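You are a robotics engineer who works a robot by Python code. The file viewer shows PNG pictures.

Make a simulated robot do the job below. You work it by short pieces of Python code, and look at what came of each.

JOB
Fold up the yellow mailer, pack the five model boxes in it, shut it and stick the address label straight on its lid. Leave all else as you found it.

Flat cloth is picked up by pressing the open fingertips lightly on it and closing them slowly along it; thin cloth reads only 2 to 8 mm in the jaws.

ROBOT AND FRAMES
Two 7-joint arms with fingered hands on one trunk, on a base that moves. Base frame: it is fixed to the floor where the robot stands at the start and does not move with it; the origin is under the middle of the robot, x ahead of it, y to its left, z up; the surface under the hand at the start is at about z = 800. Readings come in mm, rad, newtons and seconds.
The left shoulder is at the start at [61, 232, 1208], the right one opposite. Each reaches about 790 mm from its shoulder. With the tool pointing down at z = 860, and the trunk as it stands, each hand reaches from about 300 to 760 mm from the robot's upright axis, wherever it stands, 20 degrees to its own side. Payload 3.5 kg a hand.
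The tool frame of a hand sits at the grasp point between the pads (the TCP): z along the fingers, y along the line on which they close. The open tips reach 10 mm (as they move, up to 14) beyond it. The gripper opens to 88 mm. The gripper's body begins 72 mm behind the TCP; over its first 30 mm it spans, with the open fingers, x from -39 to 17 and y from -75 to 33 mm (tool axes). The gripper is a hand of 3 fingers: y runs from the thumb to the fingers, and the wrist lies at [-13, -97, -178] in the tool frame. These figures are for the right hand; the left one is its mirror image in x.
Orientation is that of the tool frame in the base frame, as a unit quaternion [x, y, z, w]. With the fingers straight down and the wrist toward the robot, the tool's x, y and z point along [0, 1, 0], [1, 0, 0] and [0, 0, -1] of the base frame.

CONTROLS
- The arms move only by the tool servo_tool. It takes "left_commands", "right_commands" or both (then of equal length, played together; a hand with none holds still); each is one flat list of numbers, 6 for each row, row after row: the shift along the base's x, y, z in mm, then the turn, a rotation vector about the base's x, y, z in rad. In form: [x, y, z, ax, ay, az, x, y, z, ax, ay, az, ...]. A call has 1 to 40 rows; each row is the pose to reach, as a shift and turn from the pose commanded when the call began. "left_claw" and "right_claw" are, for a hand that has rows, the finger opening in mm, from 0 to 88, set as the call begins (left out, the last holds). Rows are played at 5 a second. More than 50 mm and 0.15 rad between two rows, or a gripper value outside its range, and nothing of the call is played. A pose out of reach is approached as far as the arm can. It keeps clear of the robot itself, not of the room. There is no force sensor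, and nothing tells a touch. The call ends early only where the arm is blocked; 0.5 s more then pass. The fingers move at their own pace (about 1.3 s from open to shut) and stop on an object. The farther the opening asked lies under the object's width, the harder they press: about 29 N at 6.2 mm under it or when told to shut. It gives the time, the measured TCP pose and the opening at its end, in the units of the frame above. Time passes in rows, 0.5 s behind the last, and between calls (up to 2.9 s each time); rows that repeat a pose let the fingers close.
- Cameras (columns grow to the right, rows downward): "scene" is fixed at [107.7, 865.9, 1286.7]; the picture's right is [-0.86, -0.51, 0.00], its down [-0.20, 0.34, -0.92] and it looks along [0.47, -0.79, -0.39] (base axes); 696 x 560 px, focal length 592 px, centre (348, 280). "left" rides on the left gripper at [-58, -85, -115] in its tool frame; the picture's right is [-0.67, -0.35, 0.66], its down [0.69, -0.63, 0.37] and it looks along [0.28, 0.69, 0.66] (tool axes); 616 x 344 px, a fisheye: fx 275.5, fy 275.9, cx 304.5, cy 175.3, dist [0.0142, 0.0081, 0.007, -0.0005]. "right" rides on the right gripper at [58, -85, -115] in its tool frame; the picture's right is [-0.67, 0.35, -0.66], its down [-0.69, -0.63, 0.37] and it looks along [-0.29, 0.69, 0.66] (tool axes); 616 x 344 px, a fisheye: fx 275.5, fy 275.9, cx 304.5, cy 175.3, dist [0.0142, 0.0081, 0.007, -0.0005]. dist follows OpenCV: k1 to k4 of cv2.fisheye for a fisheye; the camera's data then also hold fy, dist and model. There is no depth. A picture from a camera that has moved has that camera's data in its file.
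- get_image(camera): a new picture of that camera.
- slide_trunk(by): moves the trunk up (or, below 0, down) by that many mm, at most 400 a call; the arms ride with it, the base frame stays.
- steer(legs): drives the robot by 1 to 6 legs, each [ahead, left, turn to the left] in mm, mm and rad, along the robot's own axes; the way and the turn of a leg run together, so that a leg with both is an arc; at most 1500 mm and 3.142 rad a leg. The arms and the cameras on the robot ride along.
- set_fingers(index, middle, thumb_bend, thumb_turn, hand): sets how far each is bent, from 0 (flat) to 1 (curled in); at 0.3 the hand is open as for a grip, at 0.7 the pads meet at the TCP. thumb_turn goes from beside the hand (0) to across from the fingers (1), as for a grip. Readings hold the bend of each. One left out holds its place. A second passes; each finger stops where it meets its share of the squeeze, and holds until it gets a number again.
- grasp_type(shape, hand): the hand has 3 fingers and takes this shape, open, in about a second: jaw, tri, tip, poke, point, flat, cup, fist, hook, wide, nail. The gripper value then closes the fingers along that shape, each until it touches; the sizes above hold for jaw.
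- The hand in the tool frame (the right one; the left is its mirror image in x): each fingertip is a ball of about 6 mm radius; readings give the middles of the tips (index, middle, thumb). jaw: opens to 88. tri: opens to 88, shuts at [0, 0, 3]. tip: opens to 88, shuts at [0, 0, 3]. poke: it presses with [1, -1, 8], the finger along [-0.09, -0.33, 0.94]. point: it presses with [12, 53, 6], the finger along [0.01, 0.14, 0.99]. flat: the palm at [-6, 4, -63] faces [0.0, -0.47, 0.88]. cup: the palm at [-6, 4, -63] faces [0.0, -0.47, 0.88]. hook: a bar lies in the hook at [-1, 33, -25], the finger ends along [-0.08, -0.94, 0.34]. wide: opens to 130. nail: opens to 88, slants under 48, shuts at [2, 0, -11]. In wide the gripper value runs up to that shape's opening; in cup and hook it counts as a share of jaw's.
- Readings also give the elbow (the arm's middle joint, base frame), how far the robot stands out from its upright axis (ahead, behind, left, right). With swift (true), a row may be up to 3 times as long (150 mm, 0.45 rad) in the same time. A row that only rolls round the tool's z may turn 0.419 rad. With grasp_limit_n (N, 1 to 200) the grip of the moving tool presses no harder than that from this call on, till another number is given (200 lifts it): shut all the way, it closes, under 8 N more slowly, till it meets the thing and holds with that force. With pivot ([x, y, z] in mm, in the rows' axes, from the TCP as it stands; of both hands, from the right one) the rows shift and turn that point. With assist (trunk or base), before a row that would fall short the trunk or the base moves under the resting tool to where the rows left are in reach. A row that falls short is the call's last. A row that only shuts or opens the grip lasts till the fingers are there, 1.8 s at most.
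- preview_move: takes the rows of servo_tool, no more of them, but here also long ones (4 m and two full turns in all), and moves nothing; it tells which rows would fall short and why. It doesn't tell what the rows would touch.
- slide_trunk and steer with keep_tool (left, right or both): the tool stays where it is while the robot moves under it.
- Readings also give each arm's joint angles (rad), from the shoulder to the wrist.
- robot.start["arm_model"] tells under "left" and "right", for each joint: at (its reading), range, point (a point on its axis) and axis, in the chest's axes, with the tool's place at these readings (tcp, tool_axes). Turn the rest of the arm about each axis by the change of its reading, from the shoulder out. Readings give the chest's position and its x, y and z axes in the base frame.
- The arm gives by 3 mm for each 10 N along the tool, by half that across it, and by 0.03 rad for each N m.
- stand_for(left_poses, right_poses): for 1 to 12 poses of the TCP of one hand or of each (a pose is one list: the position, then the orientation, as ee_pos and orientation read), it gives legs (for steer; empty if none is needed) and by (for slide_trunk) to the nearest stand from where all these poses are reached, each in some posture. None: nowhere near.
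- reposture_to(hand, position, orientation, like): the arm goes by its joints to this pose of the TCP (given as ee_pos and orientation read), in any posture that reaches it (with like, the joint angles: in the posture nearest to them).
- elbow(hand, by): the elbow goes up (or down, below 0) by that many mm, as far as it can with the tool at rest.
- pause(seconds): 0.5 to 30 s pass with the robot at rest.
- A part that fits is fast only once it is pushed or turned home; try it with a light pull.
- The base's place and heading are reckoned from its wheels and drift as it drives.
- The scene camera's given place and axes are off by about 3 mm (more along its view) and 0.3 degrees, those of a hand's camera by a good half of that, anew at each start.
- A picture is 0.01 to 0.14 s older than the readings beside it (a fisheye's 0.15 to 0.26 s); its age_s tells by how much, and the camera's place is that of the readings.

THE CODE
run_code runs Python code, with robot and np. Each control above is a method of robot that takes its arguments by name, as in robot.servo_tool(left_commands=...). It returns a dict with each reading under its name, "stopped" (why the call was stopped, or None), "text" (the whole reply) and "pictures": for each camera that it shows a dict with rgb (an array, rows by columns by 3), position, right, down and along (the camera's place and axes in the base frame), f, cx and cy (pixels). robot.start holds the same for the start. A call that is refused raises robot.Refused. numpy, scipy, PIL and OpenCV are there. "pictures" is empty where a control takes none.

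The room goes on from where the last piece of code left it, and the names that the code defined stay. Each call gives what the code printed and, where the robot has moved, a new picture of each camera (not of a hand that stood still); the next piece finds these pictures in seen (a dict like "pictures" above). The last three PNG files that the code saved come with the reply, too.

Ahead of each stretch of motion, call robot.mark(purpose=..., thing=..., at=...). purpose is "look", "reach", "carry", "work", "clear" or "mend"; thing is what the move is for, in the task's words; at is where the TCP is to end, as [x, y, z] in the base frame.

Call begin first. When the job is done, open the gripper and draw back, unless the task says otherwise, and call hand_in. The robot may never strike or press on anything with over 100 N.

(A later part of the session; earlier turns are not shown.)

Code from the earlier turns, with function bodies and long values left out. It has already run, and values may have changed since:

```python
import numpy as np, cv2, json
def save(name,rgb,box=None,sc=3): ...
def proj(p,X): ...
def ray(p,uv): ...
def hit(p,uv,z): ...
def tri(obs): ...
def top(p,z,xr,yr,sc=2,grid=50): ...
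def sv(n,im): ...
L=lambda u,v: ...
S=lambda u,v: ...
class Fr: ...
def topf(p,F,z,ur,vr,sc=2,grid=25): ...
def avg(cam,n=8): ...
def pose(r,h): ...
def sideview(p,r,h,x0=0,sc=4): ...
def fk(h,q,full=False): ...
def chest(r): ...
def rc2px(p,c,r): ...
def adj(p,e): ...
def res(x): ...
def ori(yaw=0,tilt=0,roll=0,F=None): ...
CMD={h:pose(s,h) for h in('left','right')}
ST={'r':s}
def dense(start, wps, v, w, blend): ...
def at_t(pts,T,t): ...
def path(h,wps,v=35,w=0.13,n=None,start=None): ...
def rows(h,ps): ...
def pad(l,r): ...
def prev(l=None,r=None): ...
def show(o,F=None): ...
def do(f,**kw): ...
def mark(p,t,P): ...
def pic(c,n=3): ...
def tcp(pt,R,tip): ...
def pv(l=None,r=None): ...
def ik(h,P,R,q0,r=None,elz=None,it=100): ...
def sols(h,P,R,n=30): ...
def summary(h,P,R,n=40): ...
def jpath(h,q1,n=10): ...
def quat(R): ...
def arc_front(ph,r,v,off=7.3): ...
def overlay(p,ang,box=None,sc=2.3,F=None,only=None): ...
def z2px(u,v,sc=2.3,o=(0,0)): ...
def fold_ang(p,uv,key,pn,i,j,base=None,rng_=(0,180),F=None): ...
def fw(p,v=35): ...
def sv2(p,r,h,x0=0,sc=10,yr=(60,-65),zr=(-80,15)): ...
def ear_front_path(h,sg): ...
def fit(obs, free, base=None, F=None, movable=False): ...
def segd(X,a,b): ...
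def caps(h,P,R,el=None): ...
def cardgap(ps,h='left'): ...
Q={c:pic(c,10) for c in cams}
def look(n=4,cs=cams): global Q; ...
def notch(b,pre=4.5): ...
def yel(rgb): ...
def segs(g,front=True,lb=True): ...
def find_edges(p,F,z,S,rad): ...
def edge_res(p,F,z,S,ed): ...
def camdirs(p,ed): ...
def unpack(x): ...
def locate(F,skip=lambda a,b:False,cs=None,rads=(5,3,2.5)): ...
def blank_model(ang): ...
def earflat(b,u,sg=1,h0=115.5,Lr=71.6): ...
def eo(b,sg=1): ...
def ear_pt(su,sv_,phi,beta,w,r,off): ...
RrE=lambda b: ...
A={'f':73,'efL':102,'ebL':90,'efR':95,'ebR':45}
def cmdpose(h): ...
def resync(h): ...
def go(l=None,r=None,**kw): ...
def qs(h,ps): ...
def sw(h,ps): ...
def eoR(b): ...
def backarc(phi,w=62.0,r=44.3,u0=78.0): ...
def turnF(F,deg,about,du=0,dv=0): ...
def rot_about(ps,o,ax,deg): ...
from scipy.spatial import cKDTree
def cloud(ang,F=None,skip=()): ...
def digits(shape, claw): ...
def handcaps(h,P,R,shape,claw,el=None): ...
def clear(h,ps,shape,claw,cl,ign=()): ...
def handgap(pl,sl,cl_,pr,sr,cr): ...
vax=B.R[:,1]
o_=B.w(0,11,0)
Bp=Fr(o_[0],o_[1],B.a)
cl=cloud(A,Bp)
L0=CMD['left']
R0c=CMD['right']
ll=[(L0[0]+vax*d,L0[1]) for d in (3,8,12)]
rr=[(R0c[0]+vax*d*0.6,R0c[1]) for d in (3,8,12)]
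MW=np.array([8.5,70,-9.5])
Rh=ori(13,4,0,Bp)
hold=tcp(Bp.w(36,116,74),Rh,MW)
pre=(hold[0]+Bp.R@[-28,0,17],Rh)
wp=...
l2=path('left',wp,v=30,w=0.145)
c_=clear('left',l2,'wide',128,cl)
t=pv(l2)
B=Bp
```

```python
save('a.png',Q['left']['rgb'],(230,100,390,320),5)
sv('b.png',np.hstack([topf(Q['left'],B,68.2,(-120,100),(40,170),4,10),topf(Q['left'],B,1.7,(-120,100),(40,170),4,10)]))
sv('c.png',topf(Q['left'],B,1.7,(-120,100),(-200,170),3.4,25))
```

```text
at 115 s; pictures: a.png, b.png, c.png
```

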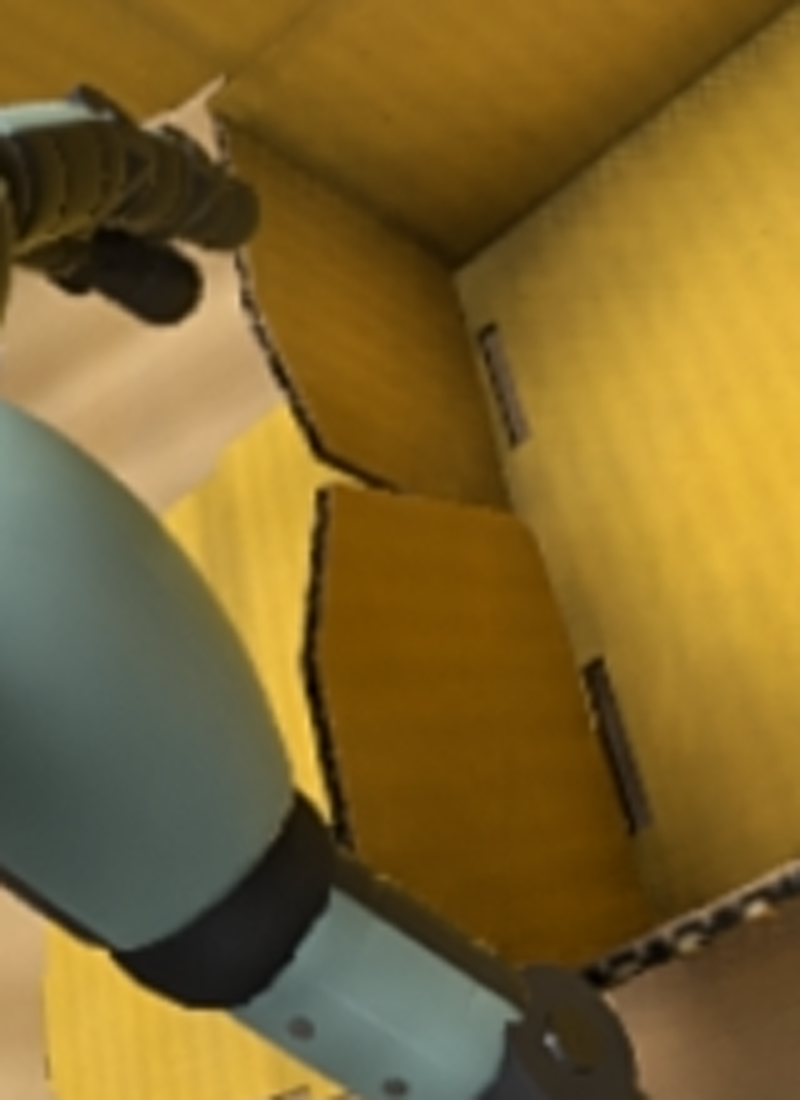

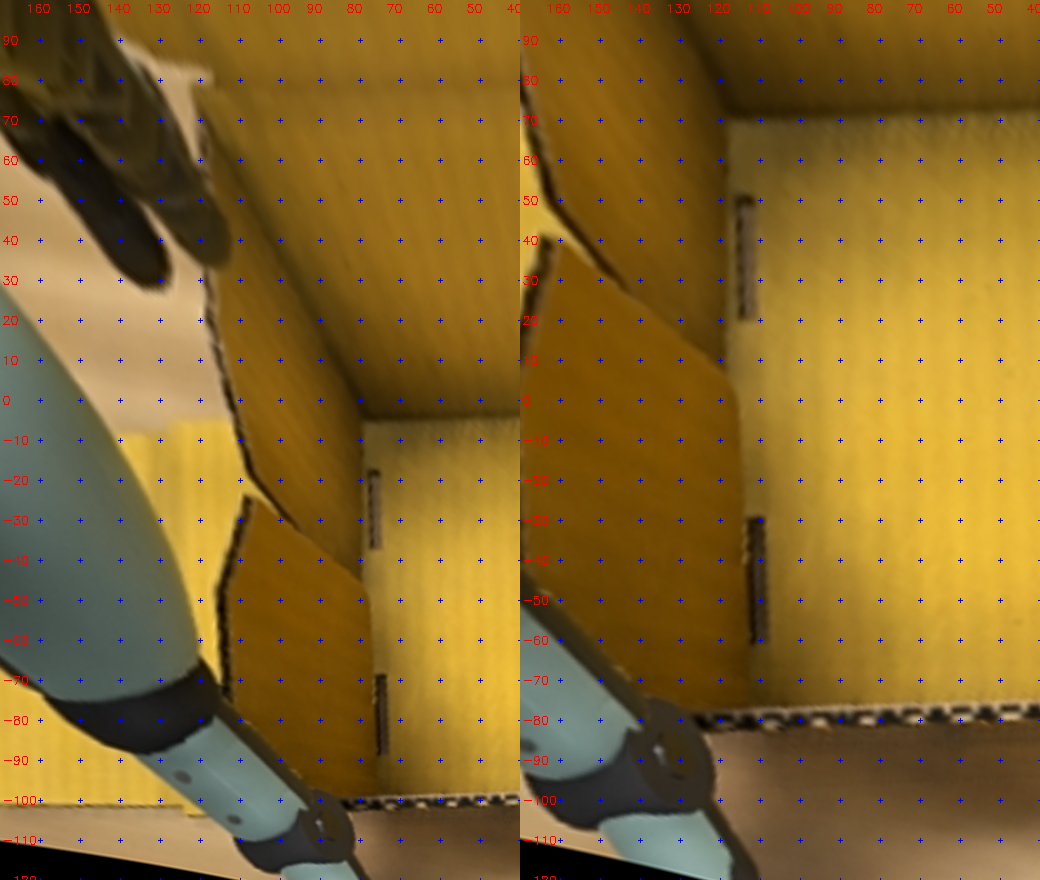

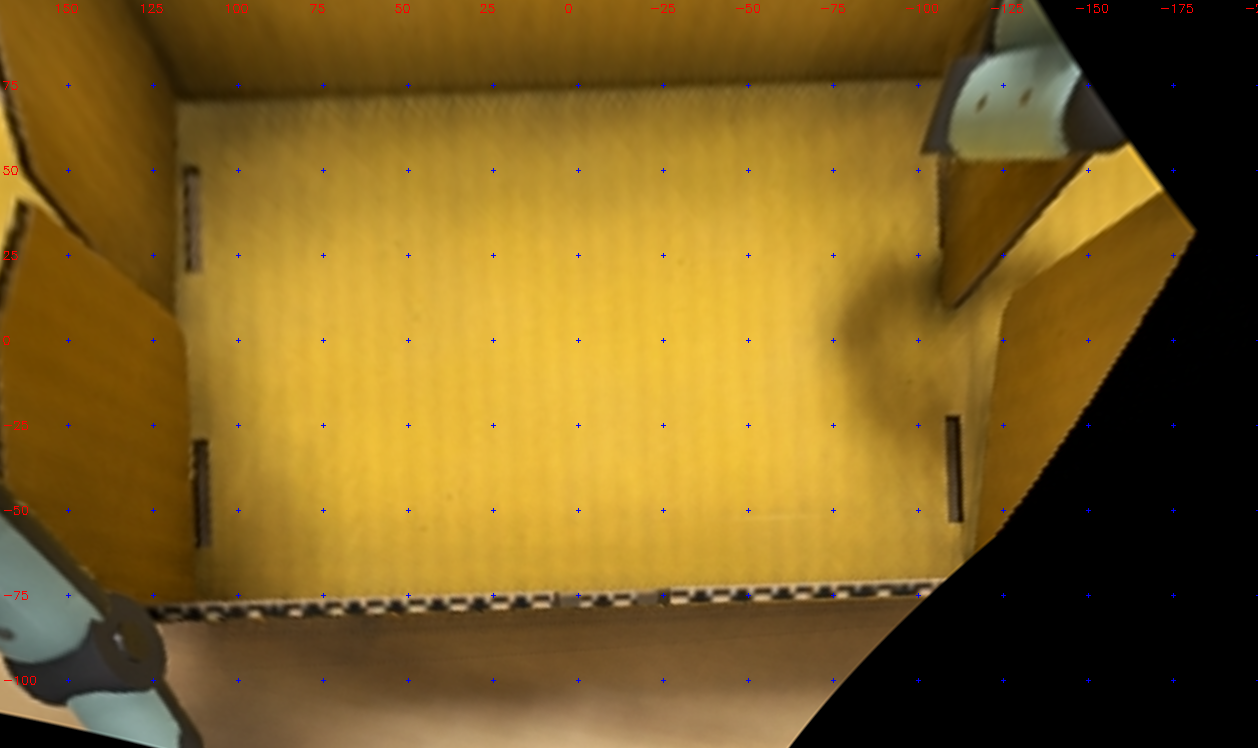

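```python
BL=turnF(B,1.75,B.o,-1.3,0.6)
MW=np.array([8.5,69.7,-10.5]); cE=B.R@[1.2,1.4,0]
def hl(u,v,z,t): 
    P,R=tcp(B.w(u,v,z),ori(13,t,0),MW); return (P+cE,R)
l=[hl(7,122,87,5),hl(9,120,81,6),hl(14,119,78.5,6),hl(22,118.6,78.5,6),hl(29,118.6,78.3,6),hl(33,118.6,77.5,5.5),hl(33.5,118.6,75,4.7),hl(33.5,118.6,73.5,4.3)]
print(pv(l))
mark('reach','left back ear and front wall of the mailer',l[-1][0])
o=go(l); look()
A['f']=87
save('a.png',Q['left']['rgb'],(190,70,430,344),4); sv('b.png',overlay(Q['scene'],A,(320,220,520,380),6,BL))
```

```text
every row is in reach
t 116.6 stopped None
left tcp(box) [-30.4  94.6  60.4] err [-0.  -1.7  2.6] [ 0.1  0.3 -0.3] w 127.1 wide [0.14, 0.16, 0.0, 1.0]
   tips tool [[-4.6, 69.3, -11.7], [8.5, 69.7, -10.5], [0.4, -70.4, -11.2]] box [[37.3, 105.1, 77.0], [34.9, 118.0, 75.8], [-99.7, 79.4, 66.6]]
   q [1.864, 0.323, -2.059, 1.77, 1.223, -1.332, 2.681] elbow [362.1, 193.5, 1239.7]
right tcp(box) [  28.5 -106.9   35.8] err [-0.6 -1.   0.7] [0.1 0.2 0. ] w 0.0 nail [0.76, 1.0, 0.5, 1.0]
   tips tool [[3.4, 2.6, -9.4], [-7.2, -2.0, -49.0], [3.3, -9.1, -11.8]] box [[20.0, -104.8, 41.2], [5.0, -109.8, 79.3], [19.3, -116.5, 43.4]]
   q [0.583, 1.098, -0.836, 1.845, 1.318, -0.59, -0.855] elbow [180.6, -481.8, 1059.9]
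chest [2.9, -1.2, 1183.0] [-1.4, 4.1, 0.002]
at 117 s; pictures: scene, left, a.png, b.png
```

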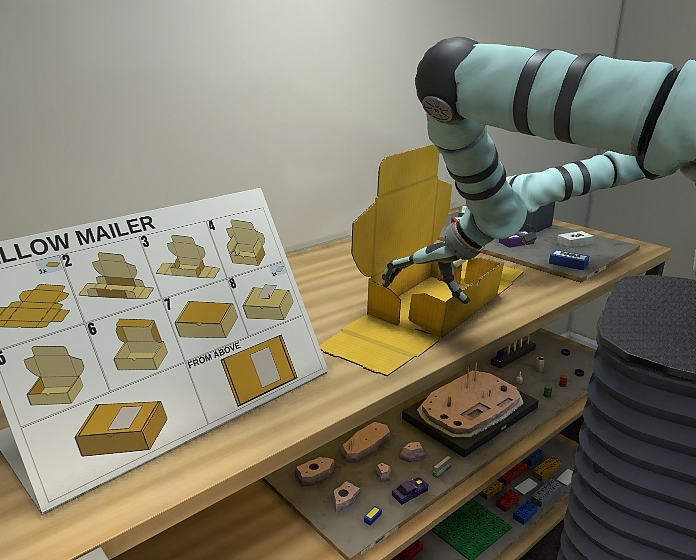

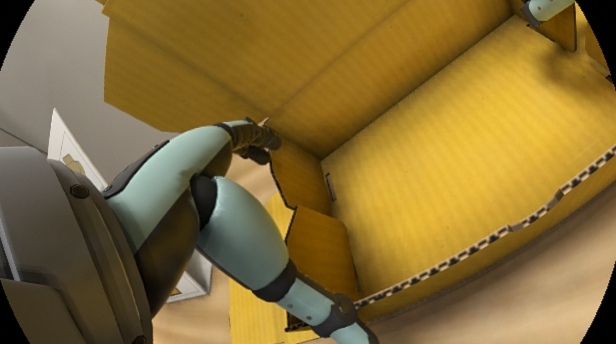

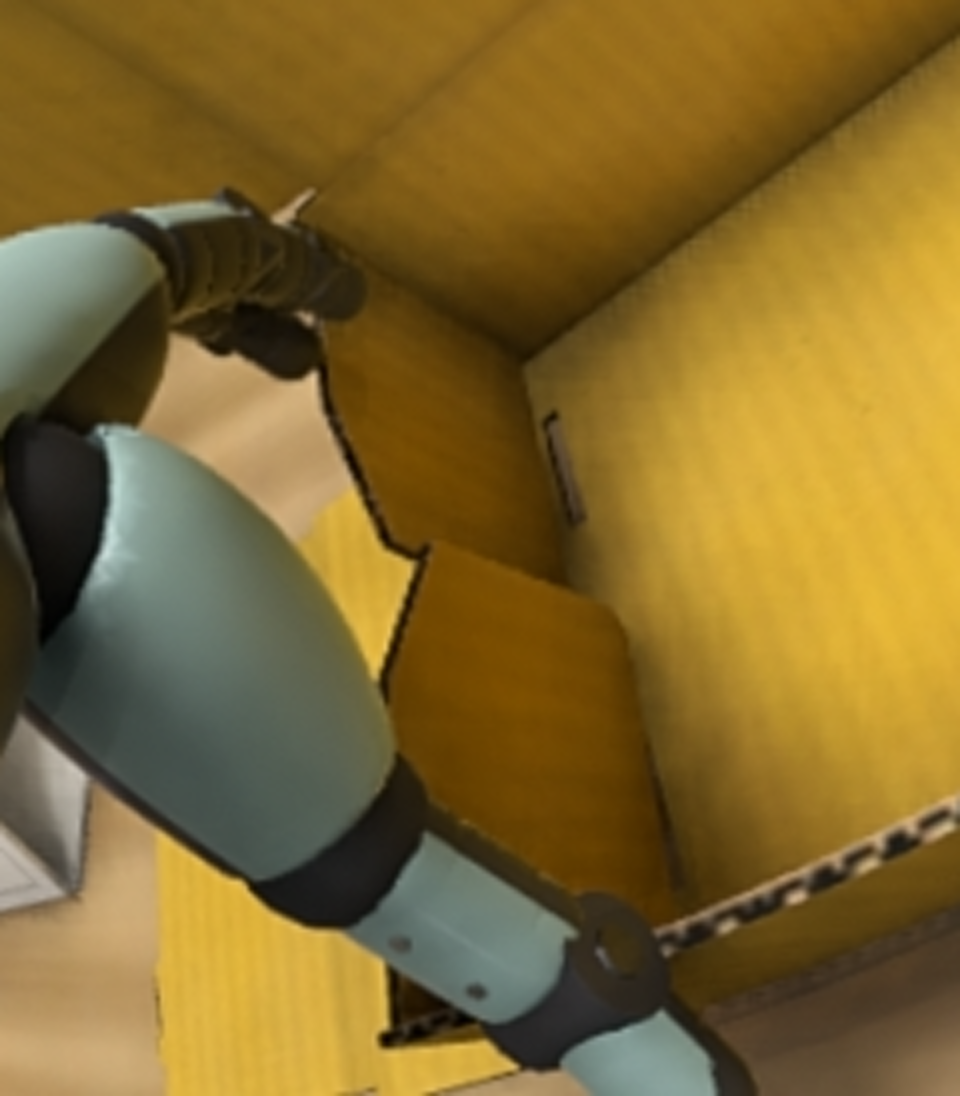

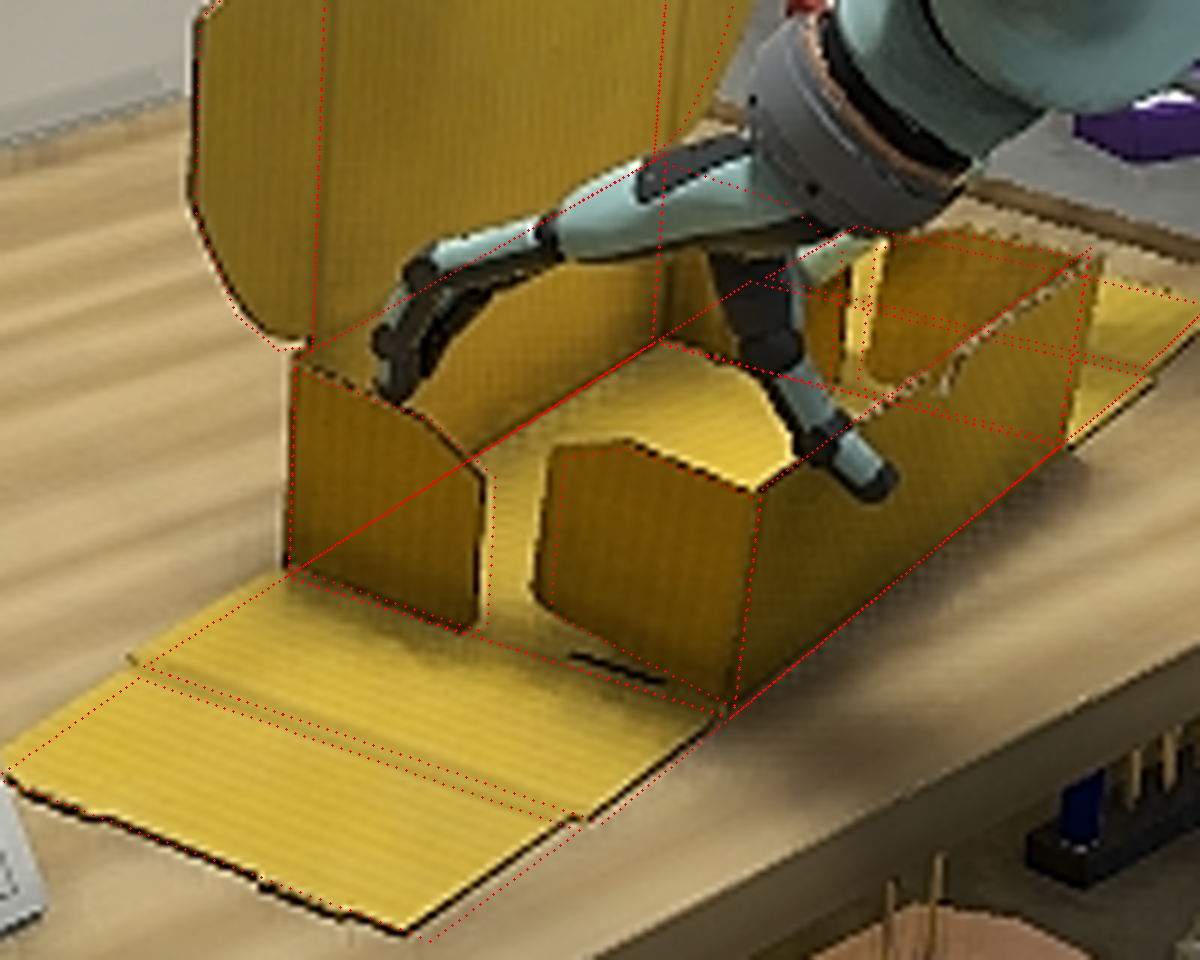

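```python
def tipmarks(im,r,h,F,ur,vr,sc):
    P,R=pose(r,h)
    for t in r[h+'_fingertips']:
        q=F.l(P+R@np.array(t)); c=(int((vr[1]-q[1])*sc),int((ur[1]-q[0])*sc)); cv2.circle(im,c,int(6*sc),(0,255,0),1); cv2.drawMarker(im,c,(0,255,0),cv2.MARKER_CROSS,8,1)
    return im
ur,vr=(-120,100),(40,170)
sv('a.png',np.hstack([tipmarks(topf(Q['left'],B,z,ur,vr,4,10),ST['r'],'left',B,ur,vr,4) for z in (68.2,73.5,1.7)]))
```

```text
at 117 s; pictures: a.png
```

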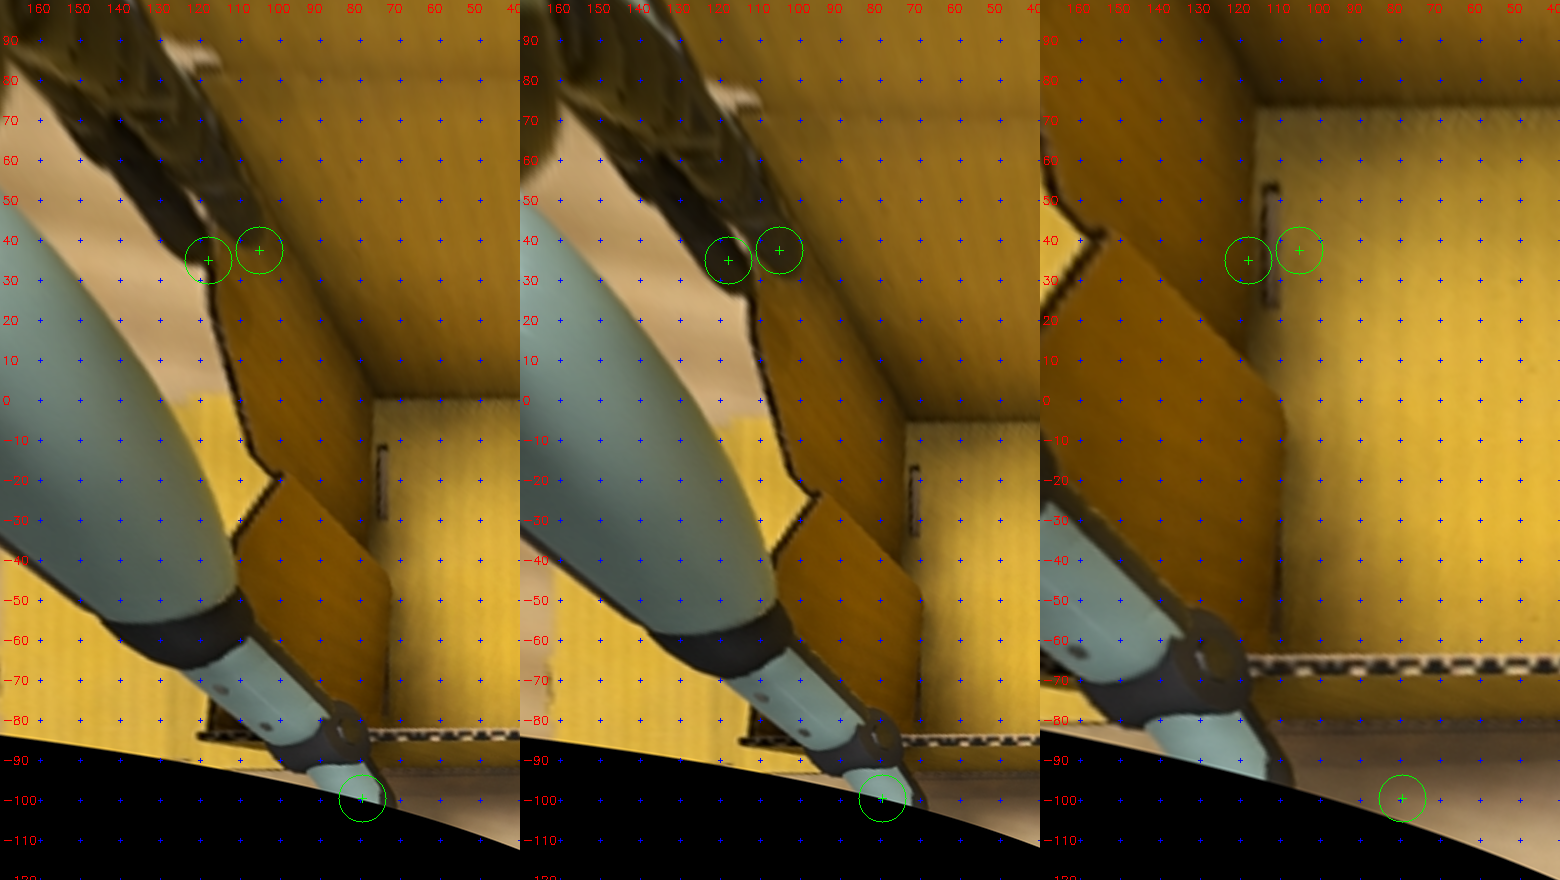

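```python
l=[hl(33.5,118.6,70.5,3.5),hl(33.5,118.6,67.5,2.7),hl(33.5,118.6,65,2.0)]
mark('work','left back ear and front wall of the mailer',l[-1][0])
o=go(l); look()
save('a.png',Q['left']['rgb'],(190,70,430,344),4); sv('b.png',overlay(Q['scene'],A,(320,220,520,380),6,B))
sv('c.png',np.hstack([tipmarks(topf(Q['left'],B,z,ur,vr,4,10),ST['r'],'left',B,ur,vr,4) for z in (68.2,73.5,1.7)]))
```

```text
t 117.7 stopped None
left tcp(box) [-31.7  95.9  58.2] err [-0.8 -0.2  6.1] [ 0.3 -0.6 -0.1] w 128.8 wide [0.14, 0.15, 0.0, 1.0]
   tips tool [[-4.6, 69.3, -11.7], [10.1, 71.2, -12.0], [-0.2, -71.5, -13.2]] box [[36.2, 106.8, 73.1], [34.8, 121.5, 73.5], [-101.9, 79.6, 68.0]]
   q [1.857, 0.326, -2.054, 1.756, 1.241, -1.311, 2.646] elbow [358.9, 194.6, 1238.7]
right tcp(box) [  28.3 -107.1   35.8] err [-0.8 -1.1  0.7] [0.1 0.2 0. ] w 0.0 nail [0.76, 1.0, 0.5, 1.0]
   tips tool [[3.4, 2.6, -9.4], [-7.2, -2.0, -49.0], [3.3, -9.1, -11.8]] box [[19.8, -104.9, 41.2], [4.8, -109.9, 79.3], [19.2, -116.7, 43.4]]
   q [0.586, 1.094, -0.838, 1.838, 1.323, -0.59, -0.86] elbow [180.4, -481.9, 1060.3]
chest [1.7, -1.0, 1183.4] [-1.4, 4.1, 0.002]
at 118 s; pictures: scene, a.png, b.png, c.png
```

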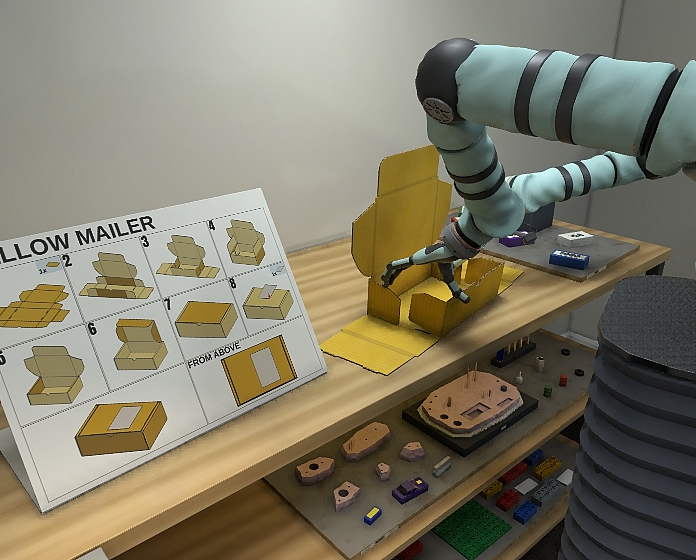

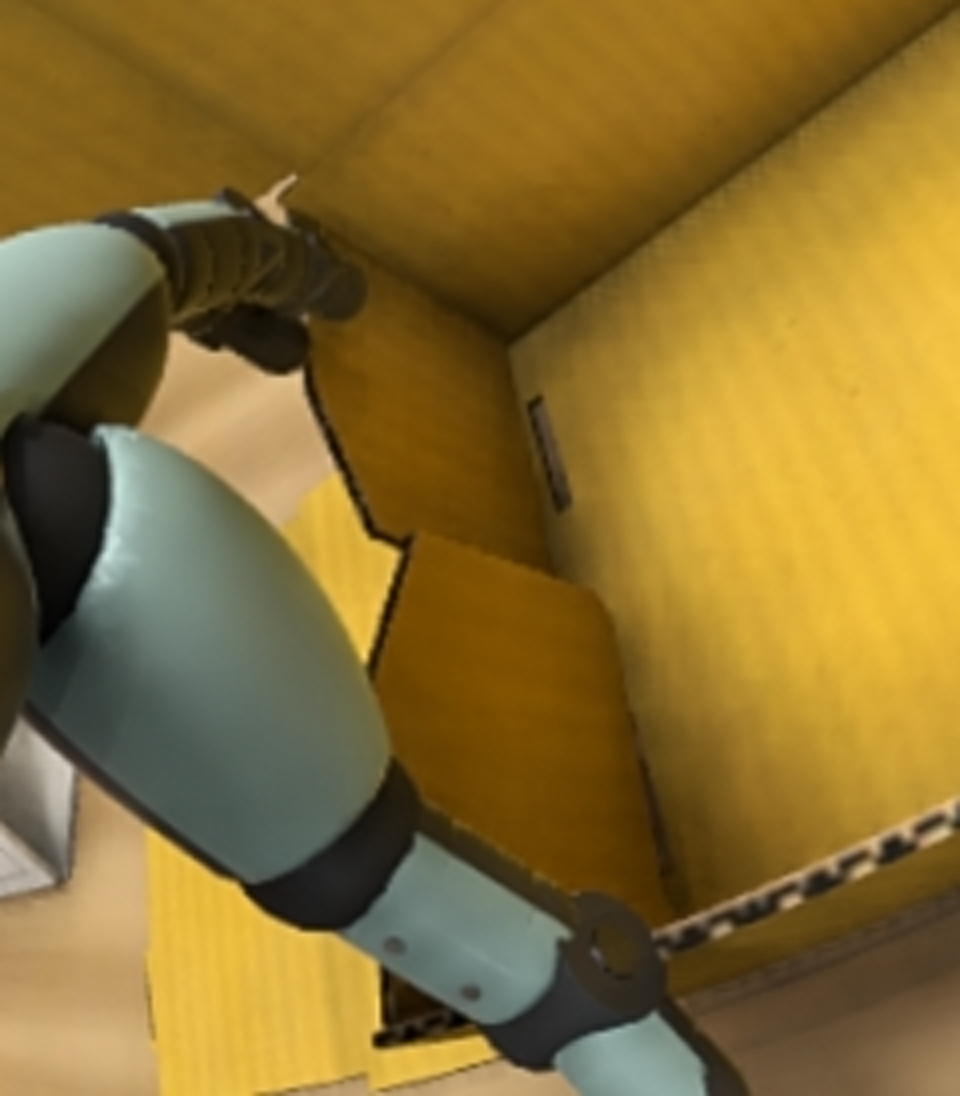

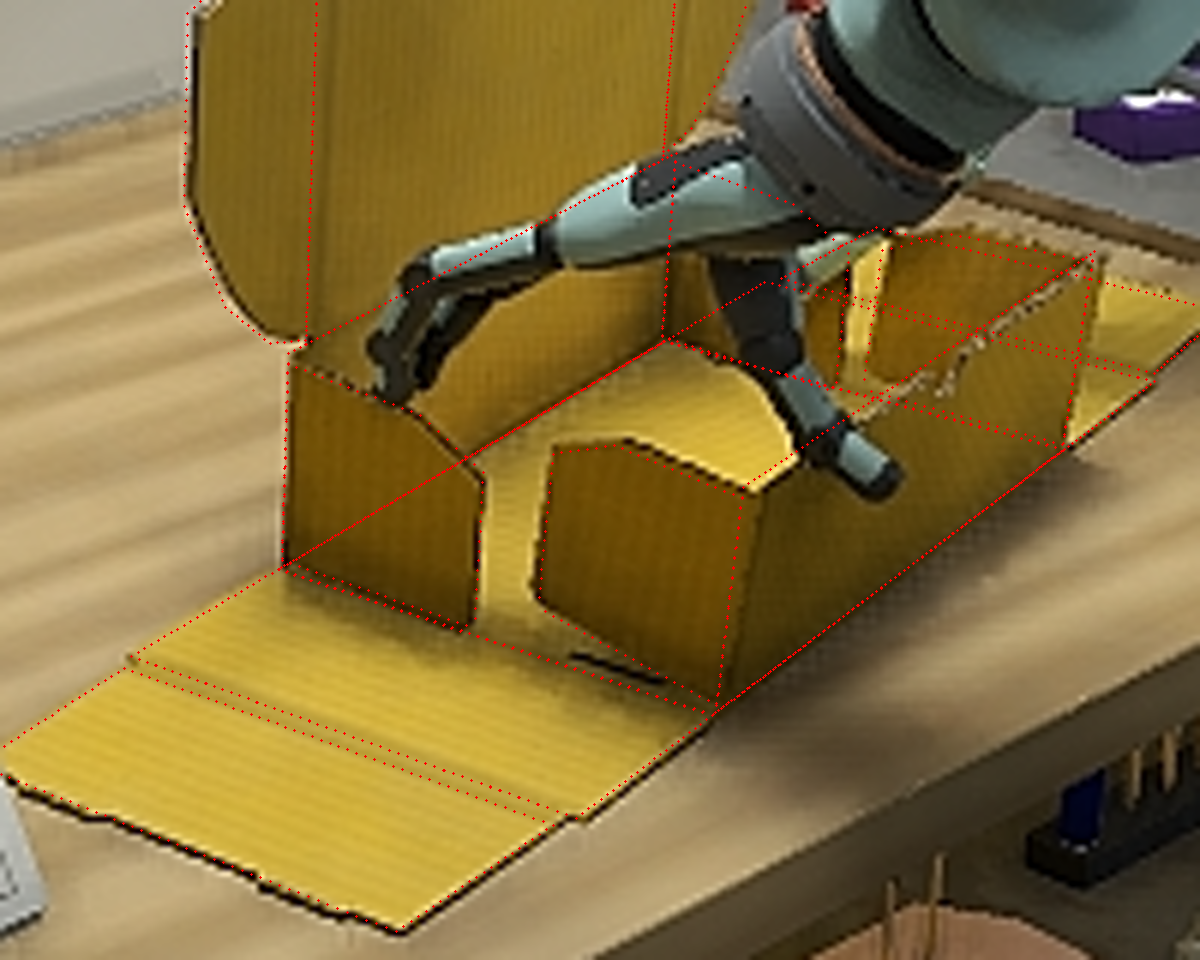

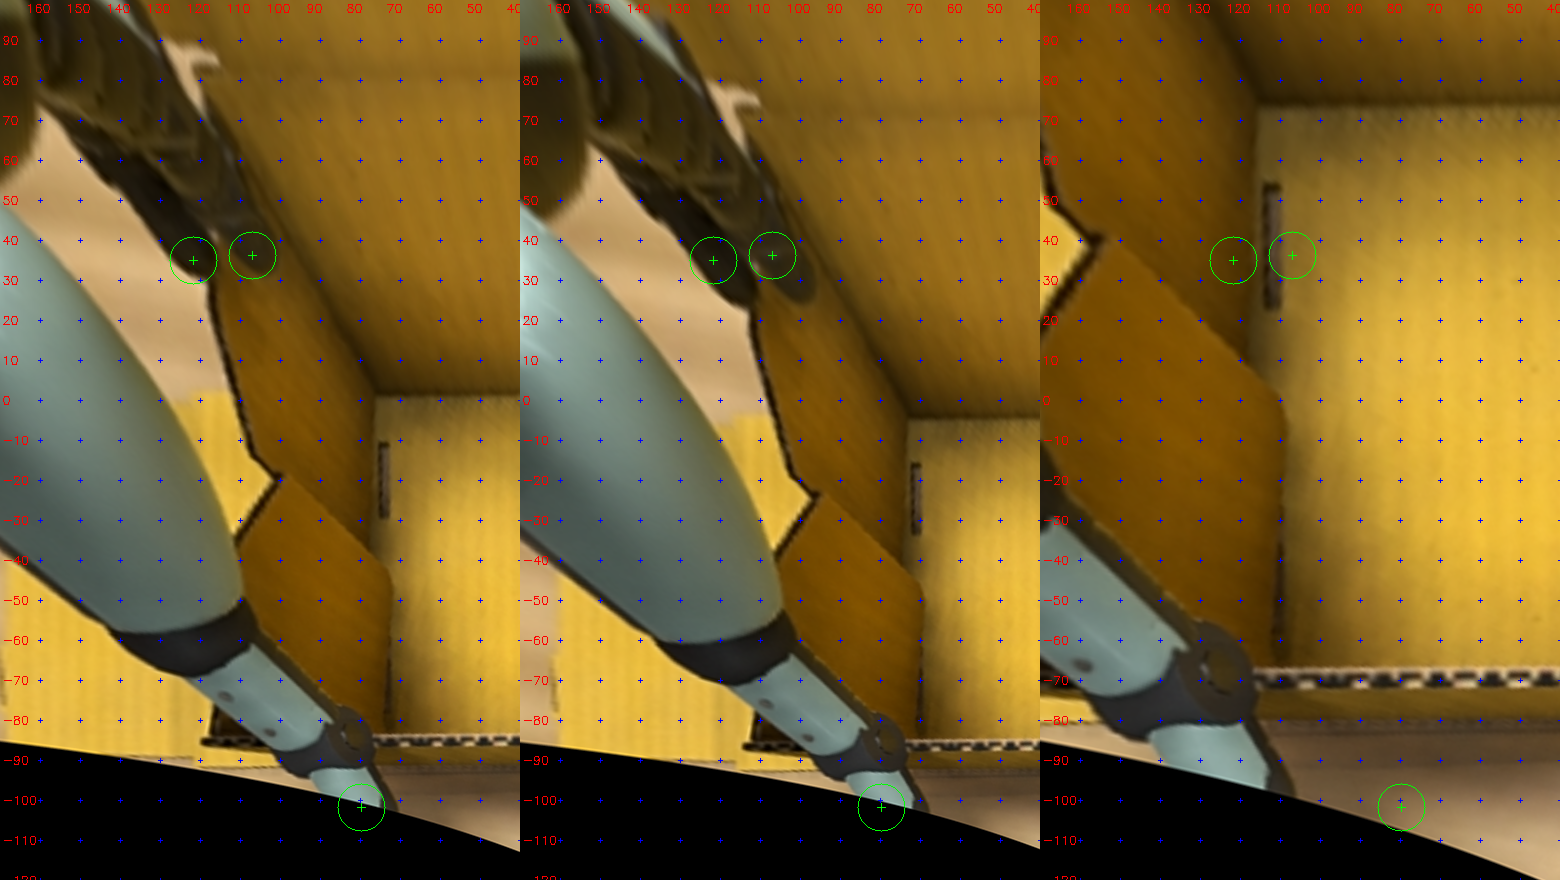

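```python
o=do('pause',seconds=2); look()
save('a.png',Q['left']['rgb'],(220,100,340,220),8)
sv('c.png',np.hstack([tipmarks(topf(Q['left'],B,z,(-20,100),(70,160),8,10),ST['r'],'left',B,(-20,100),(70,160),8) for z in (68.2,1.7)]))
save('b.png',Q['right']['rgb'],(330,30,480,150),8)
```

```text
t 119.7 stopped None
left tcp(box) [-30.9  95.8  58.9] err [-0.  -0.3  6.8] [ 0.2 -1.   0.2] w 128.1 wide [0.14, 0.16, 0.0, 1.0]
   tips tool [[-4.6, 69.3, -11.7], [9.6, 70.8, -11.1], [-0.2, -71.5, -13.2]] box [[36.9, 107.0, 74.2], [35.2, 121.2, 73.7], [-101.1, 79.2, 68.3]]
   q [1.857, 0.326, -2.054, 1.756, 1.237, -1.318, 2.656] elbow [360.2, 193.4, 1235.8]
right tcp(box) [  28.3 -107.    35.8] err [-0.8 -1.   0.7] [0.1 0.2 0. ] w 0.0 nail [0.76, 1.0, 0.5, 1.0]
   tips tool [[3.4, 2.6, -9.4], [-7.2, -2.0, -49.0], [3.3, -9.1, -11.8]] box [[19.8, -104.8, 41.2], [4.8, -109.8, 79.3], [19.1, -116.6, 43.4]]
   q [0.586, 1.094, -0.838, 1.838, 1.323, -0.59, -0.86] elbow [180.4, -481.9, 1060.3]
chest [1.6, -0.8, 1183.3] [-1.4, 4.1, 0.002]
at 120 s; pictures: scene, a.png, c.png, b.png
```

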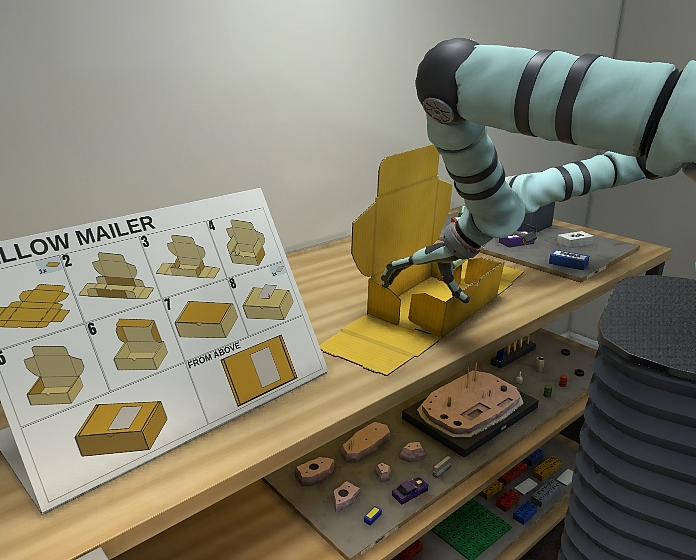

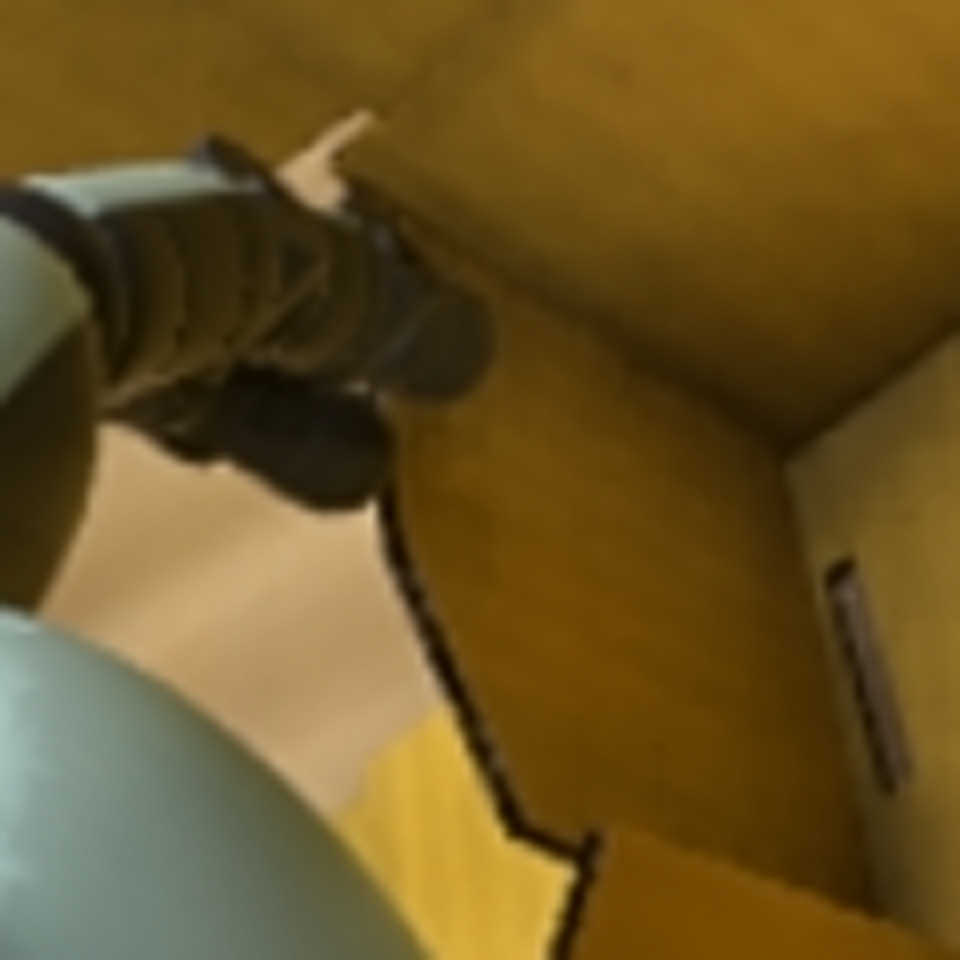

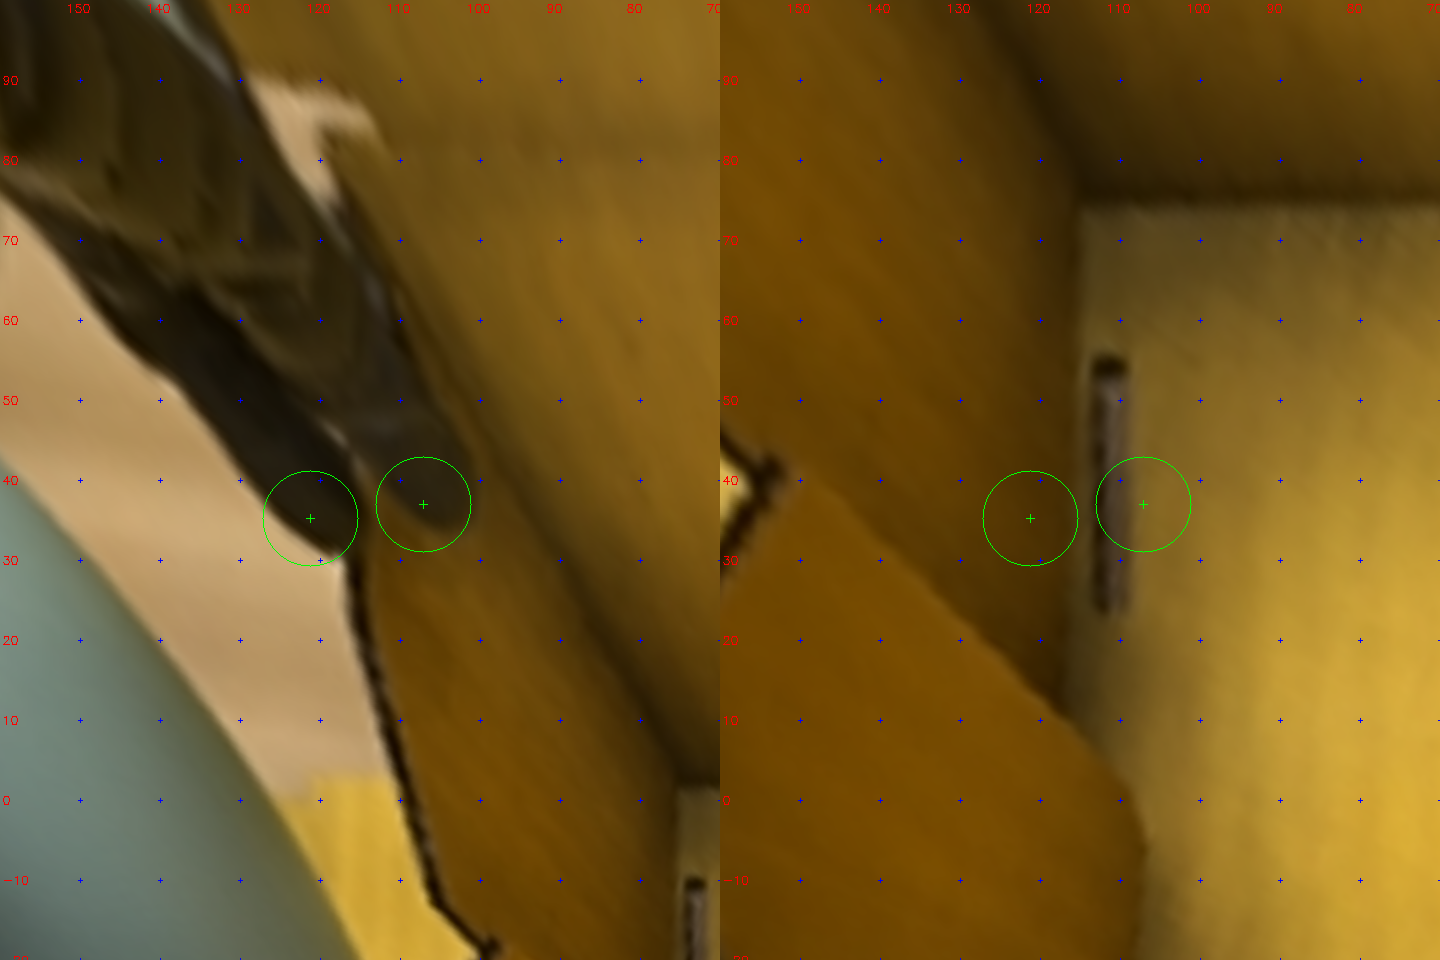

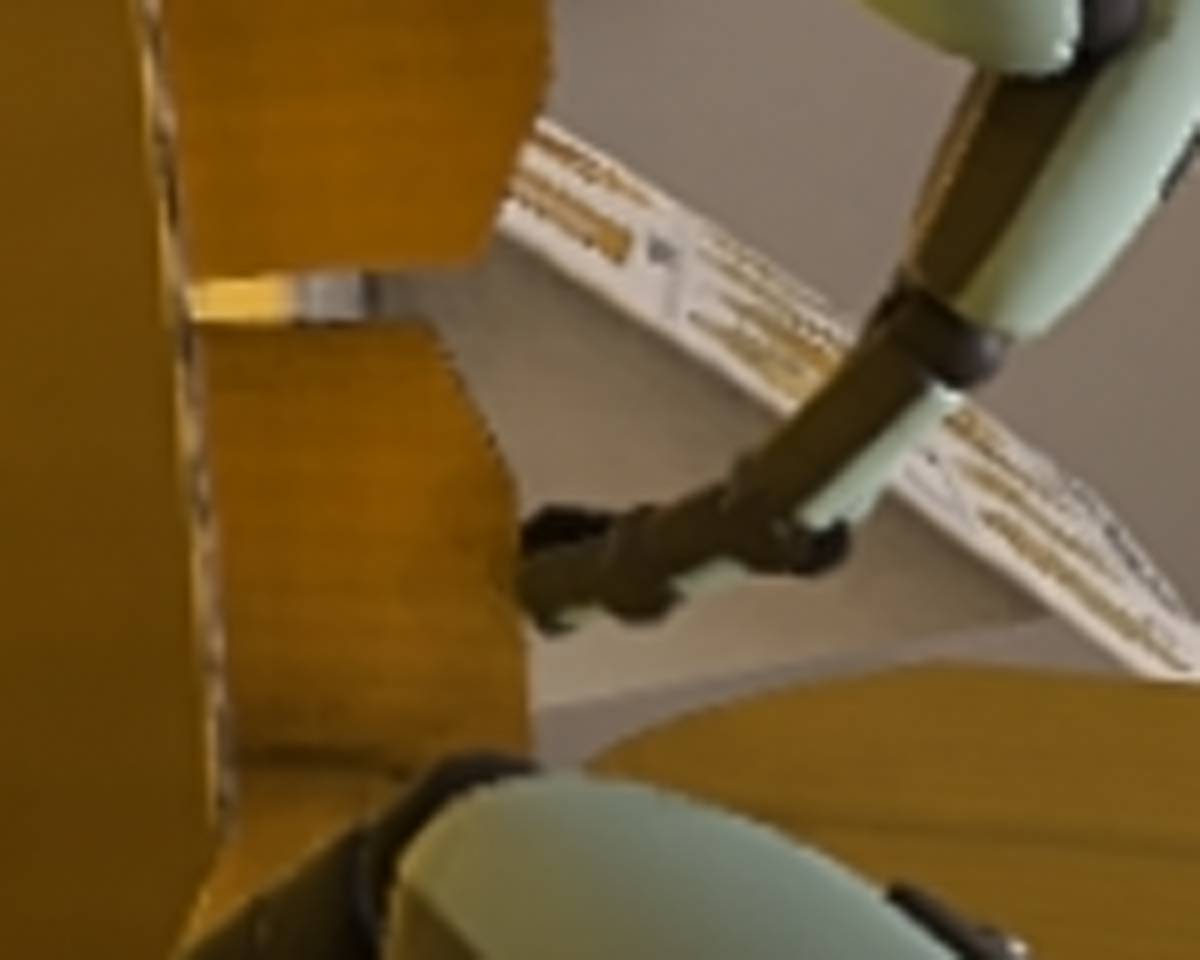

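```python
l=[hl(33.5,118,72,3.8),hl(33.5,117,76,4.8),hl(33.5,115.3,76,4.8),hl(33.5,115.3,73,4.2),hl(33.5,115.3,69.5,3.2),hl(33.5,115.3,66.5,2.4),hl(33.5,115.3,65,2.0)]
mark('mend','left back ear of the mailer',l[-1][0])
o=go(l); look()
save('a.png',Q['left']['rgb'],(220,100,340,220),8)
sv('c.png',np.hstack([tipmarks(topf(Q['left'],B,z,(-20,100),(70,160),8,10),ST['r'],'left',B,(-20,100),(70,160),8) for z in (68.2,1.7)]))
sv('b.png',overlay(Q['scene'],A,(320,220,520,380),6,B))
```

```text
t 121.5 stopped None
left tcp(box) [-30.8  91.9  60.3] err [ 0.1 -0.9  8.2] [ 0.1 -0.8 -0.1] w 128.1 wide [0.14, 0.15, 0.0, 1.0]
   tips tool [[-4.6, 69.3, -11.7], [10.6, 71.5, -11.1], [1.4, -70.0, -13.2]] box [[37.1, 102.7, 75.4], [35.9, 118.0, 74.9], [-99.9, 77.6, 70.0]]
   q [1.854, 0.321, -2.047, 1.749, 1.241, -1.314, 2.642] elbow [360.8, 196.6, 1233.8]
right tcp(box) [  28.3 -107.    35.8] err [-0.8 -1.   0.7] [0.1 0.2 0. ] w 0.0 nail [0.76, 1.0, 0.5, 1.0]
   tips tool [[3.4, 2.6, -9.4], [-7.2, -2.0, -49.0], [3.3, -9.1, -11.8]] box [[19.8, -104.8, 41.2], [4.8, -109.8, 79.3], [19.1, -116.6, 43.4]]
   q [0.586, 1.094, -0.838, 1.838, 1.323, -0.59, -0.86] elbow [180.4, -481.9, 1060.3]
chest [1.7, -0.8, 1183.4] [-1.4, 4.1, 0.002]
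at 121 s; pictures: scene, left, a.png, c.png, b.png
```

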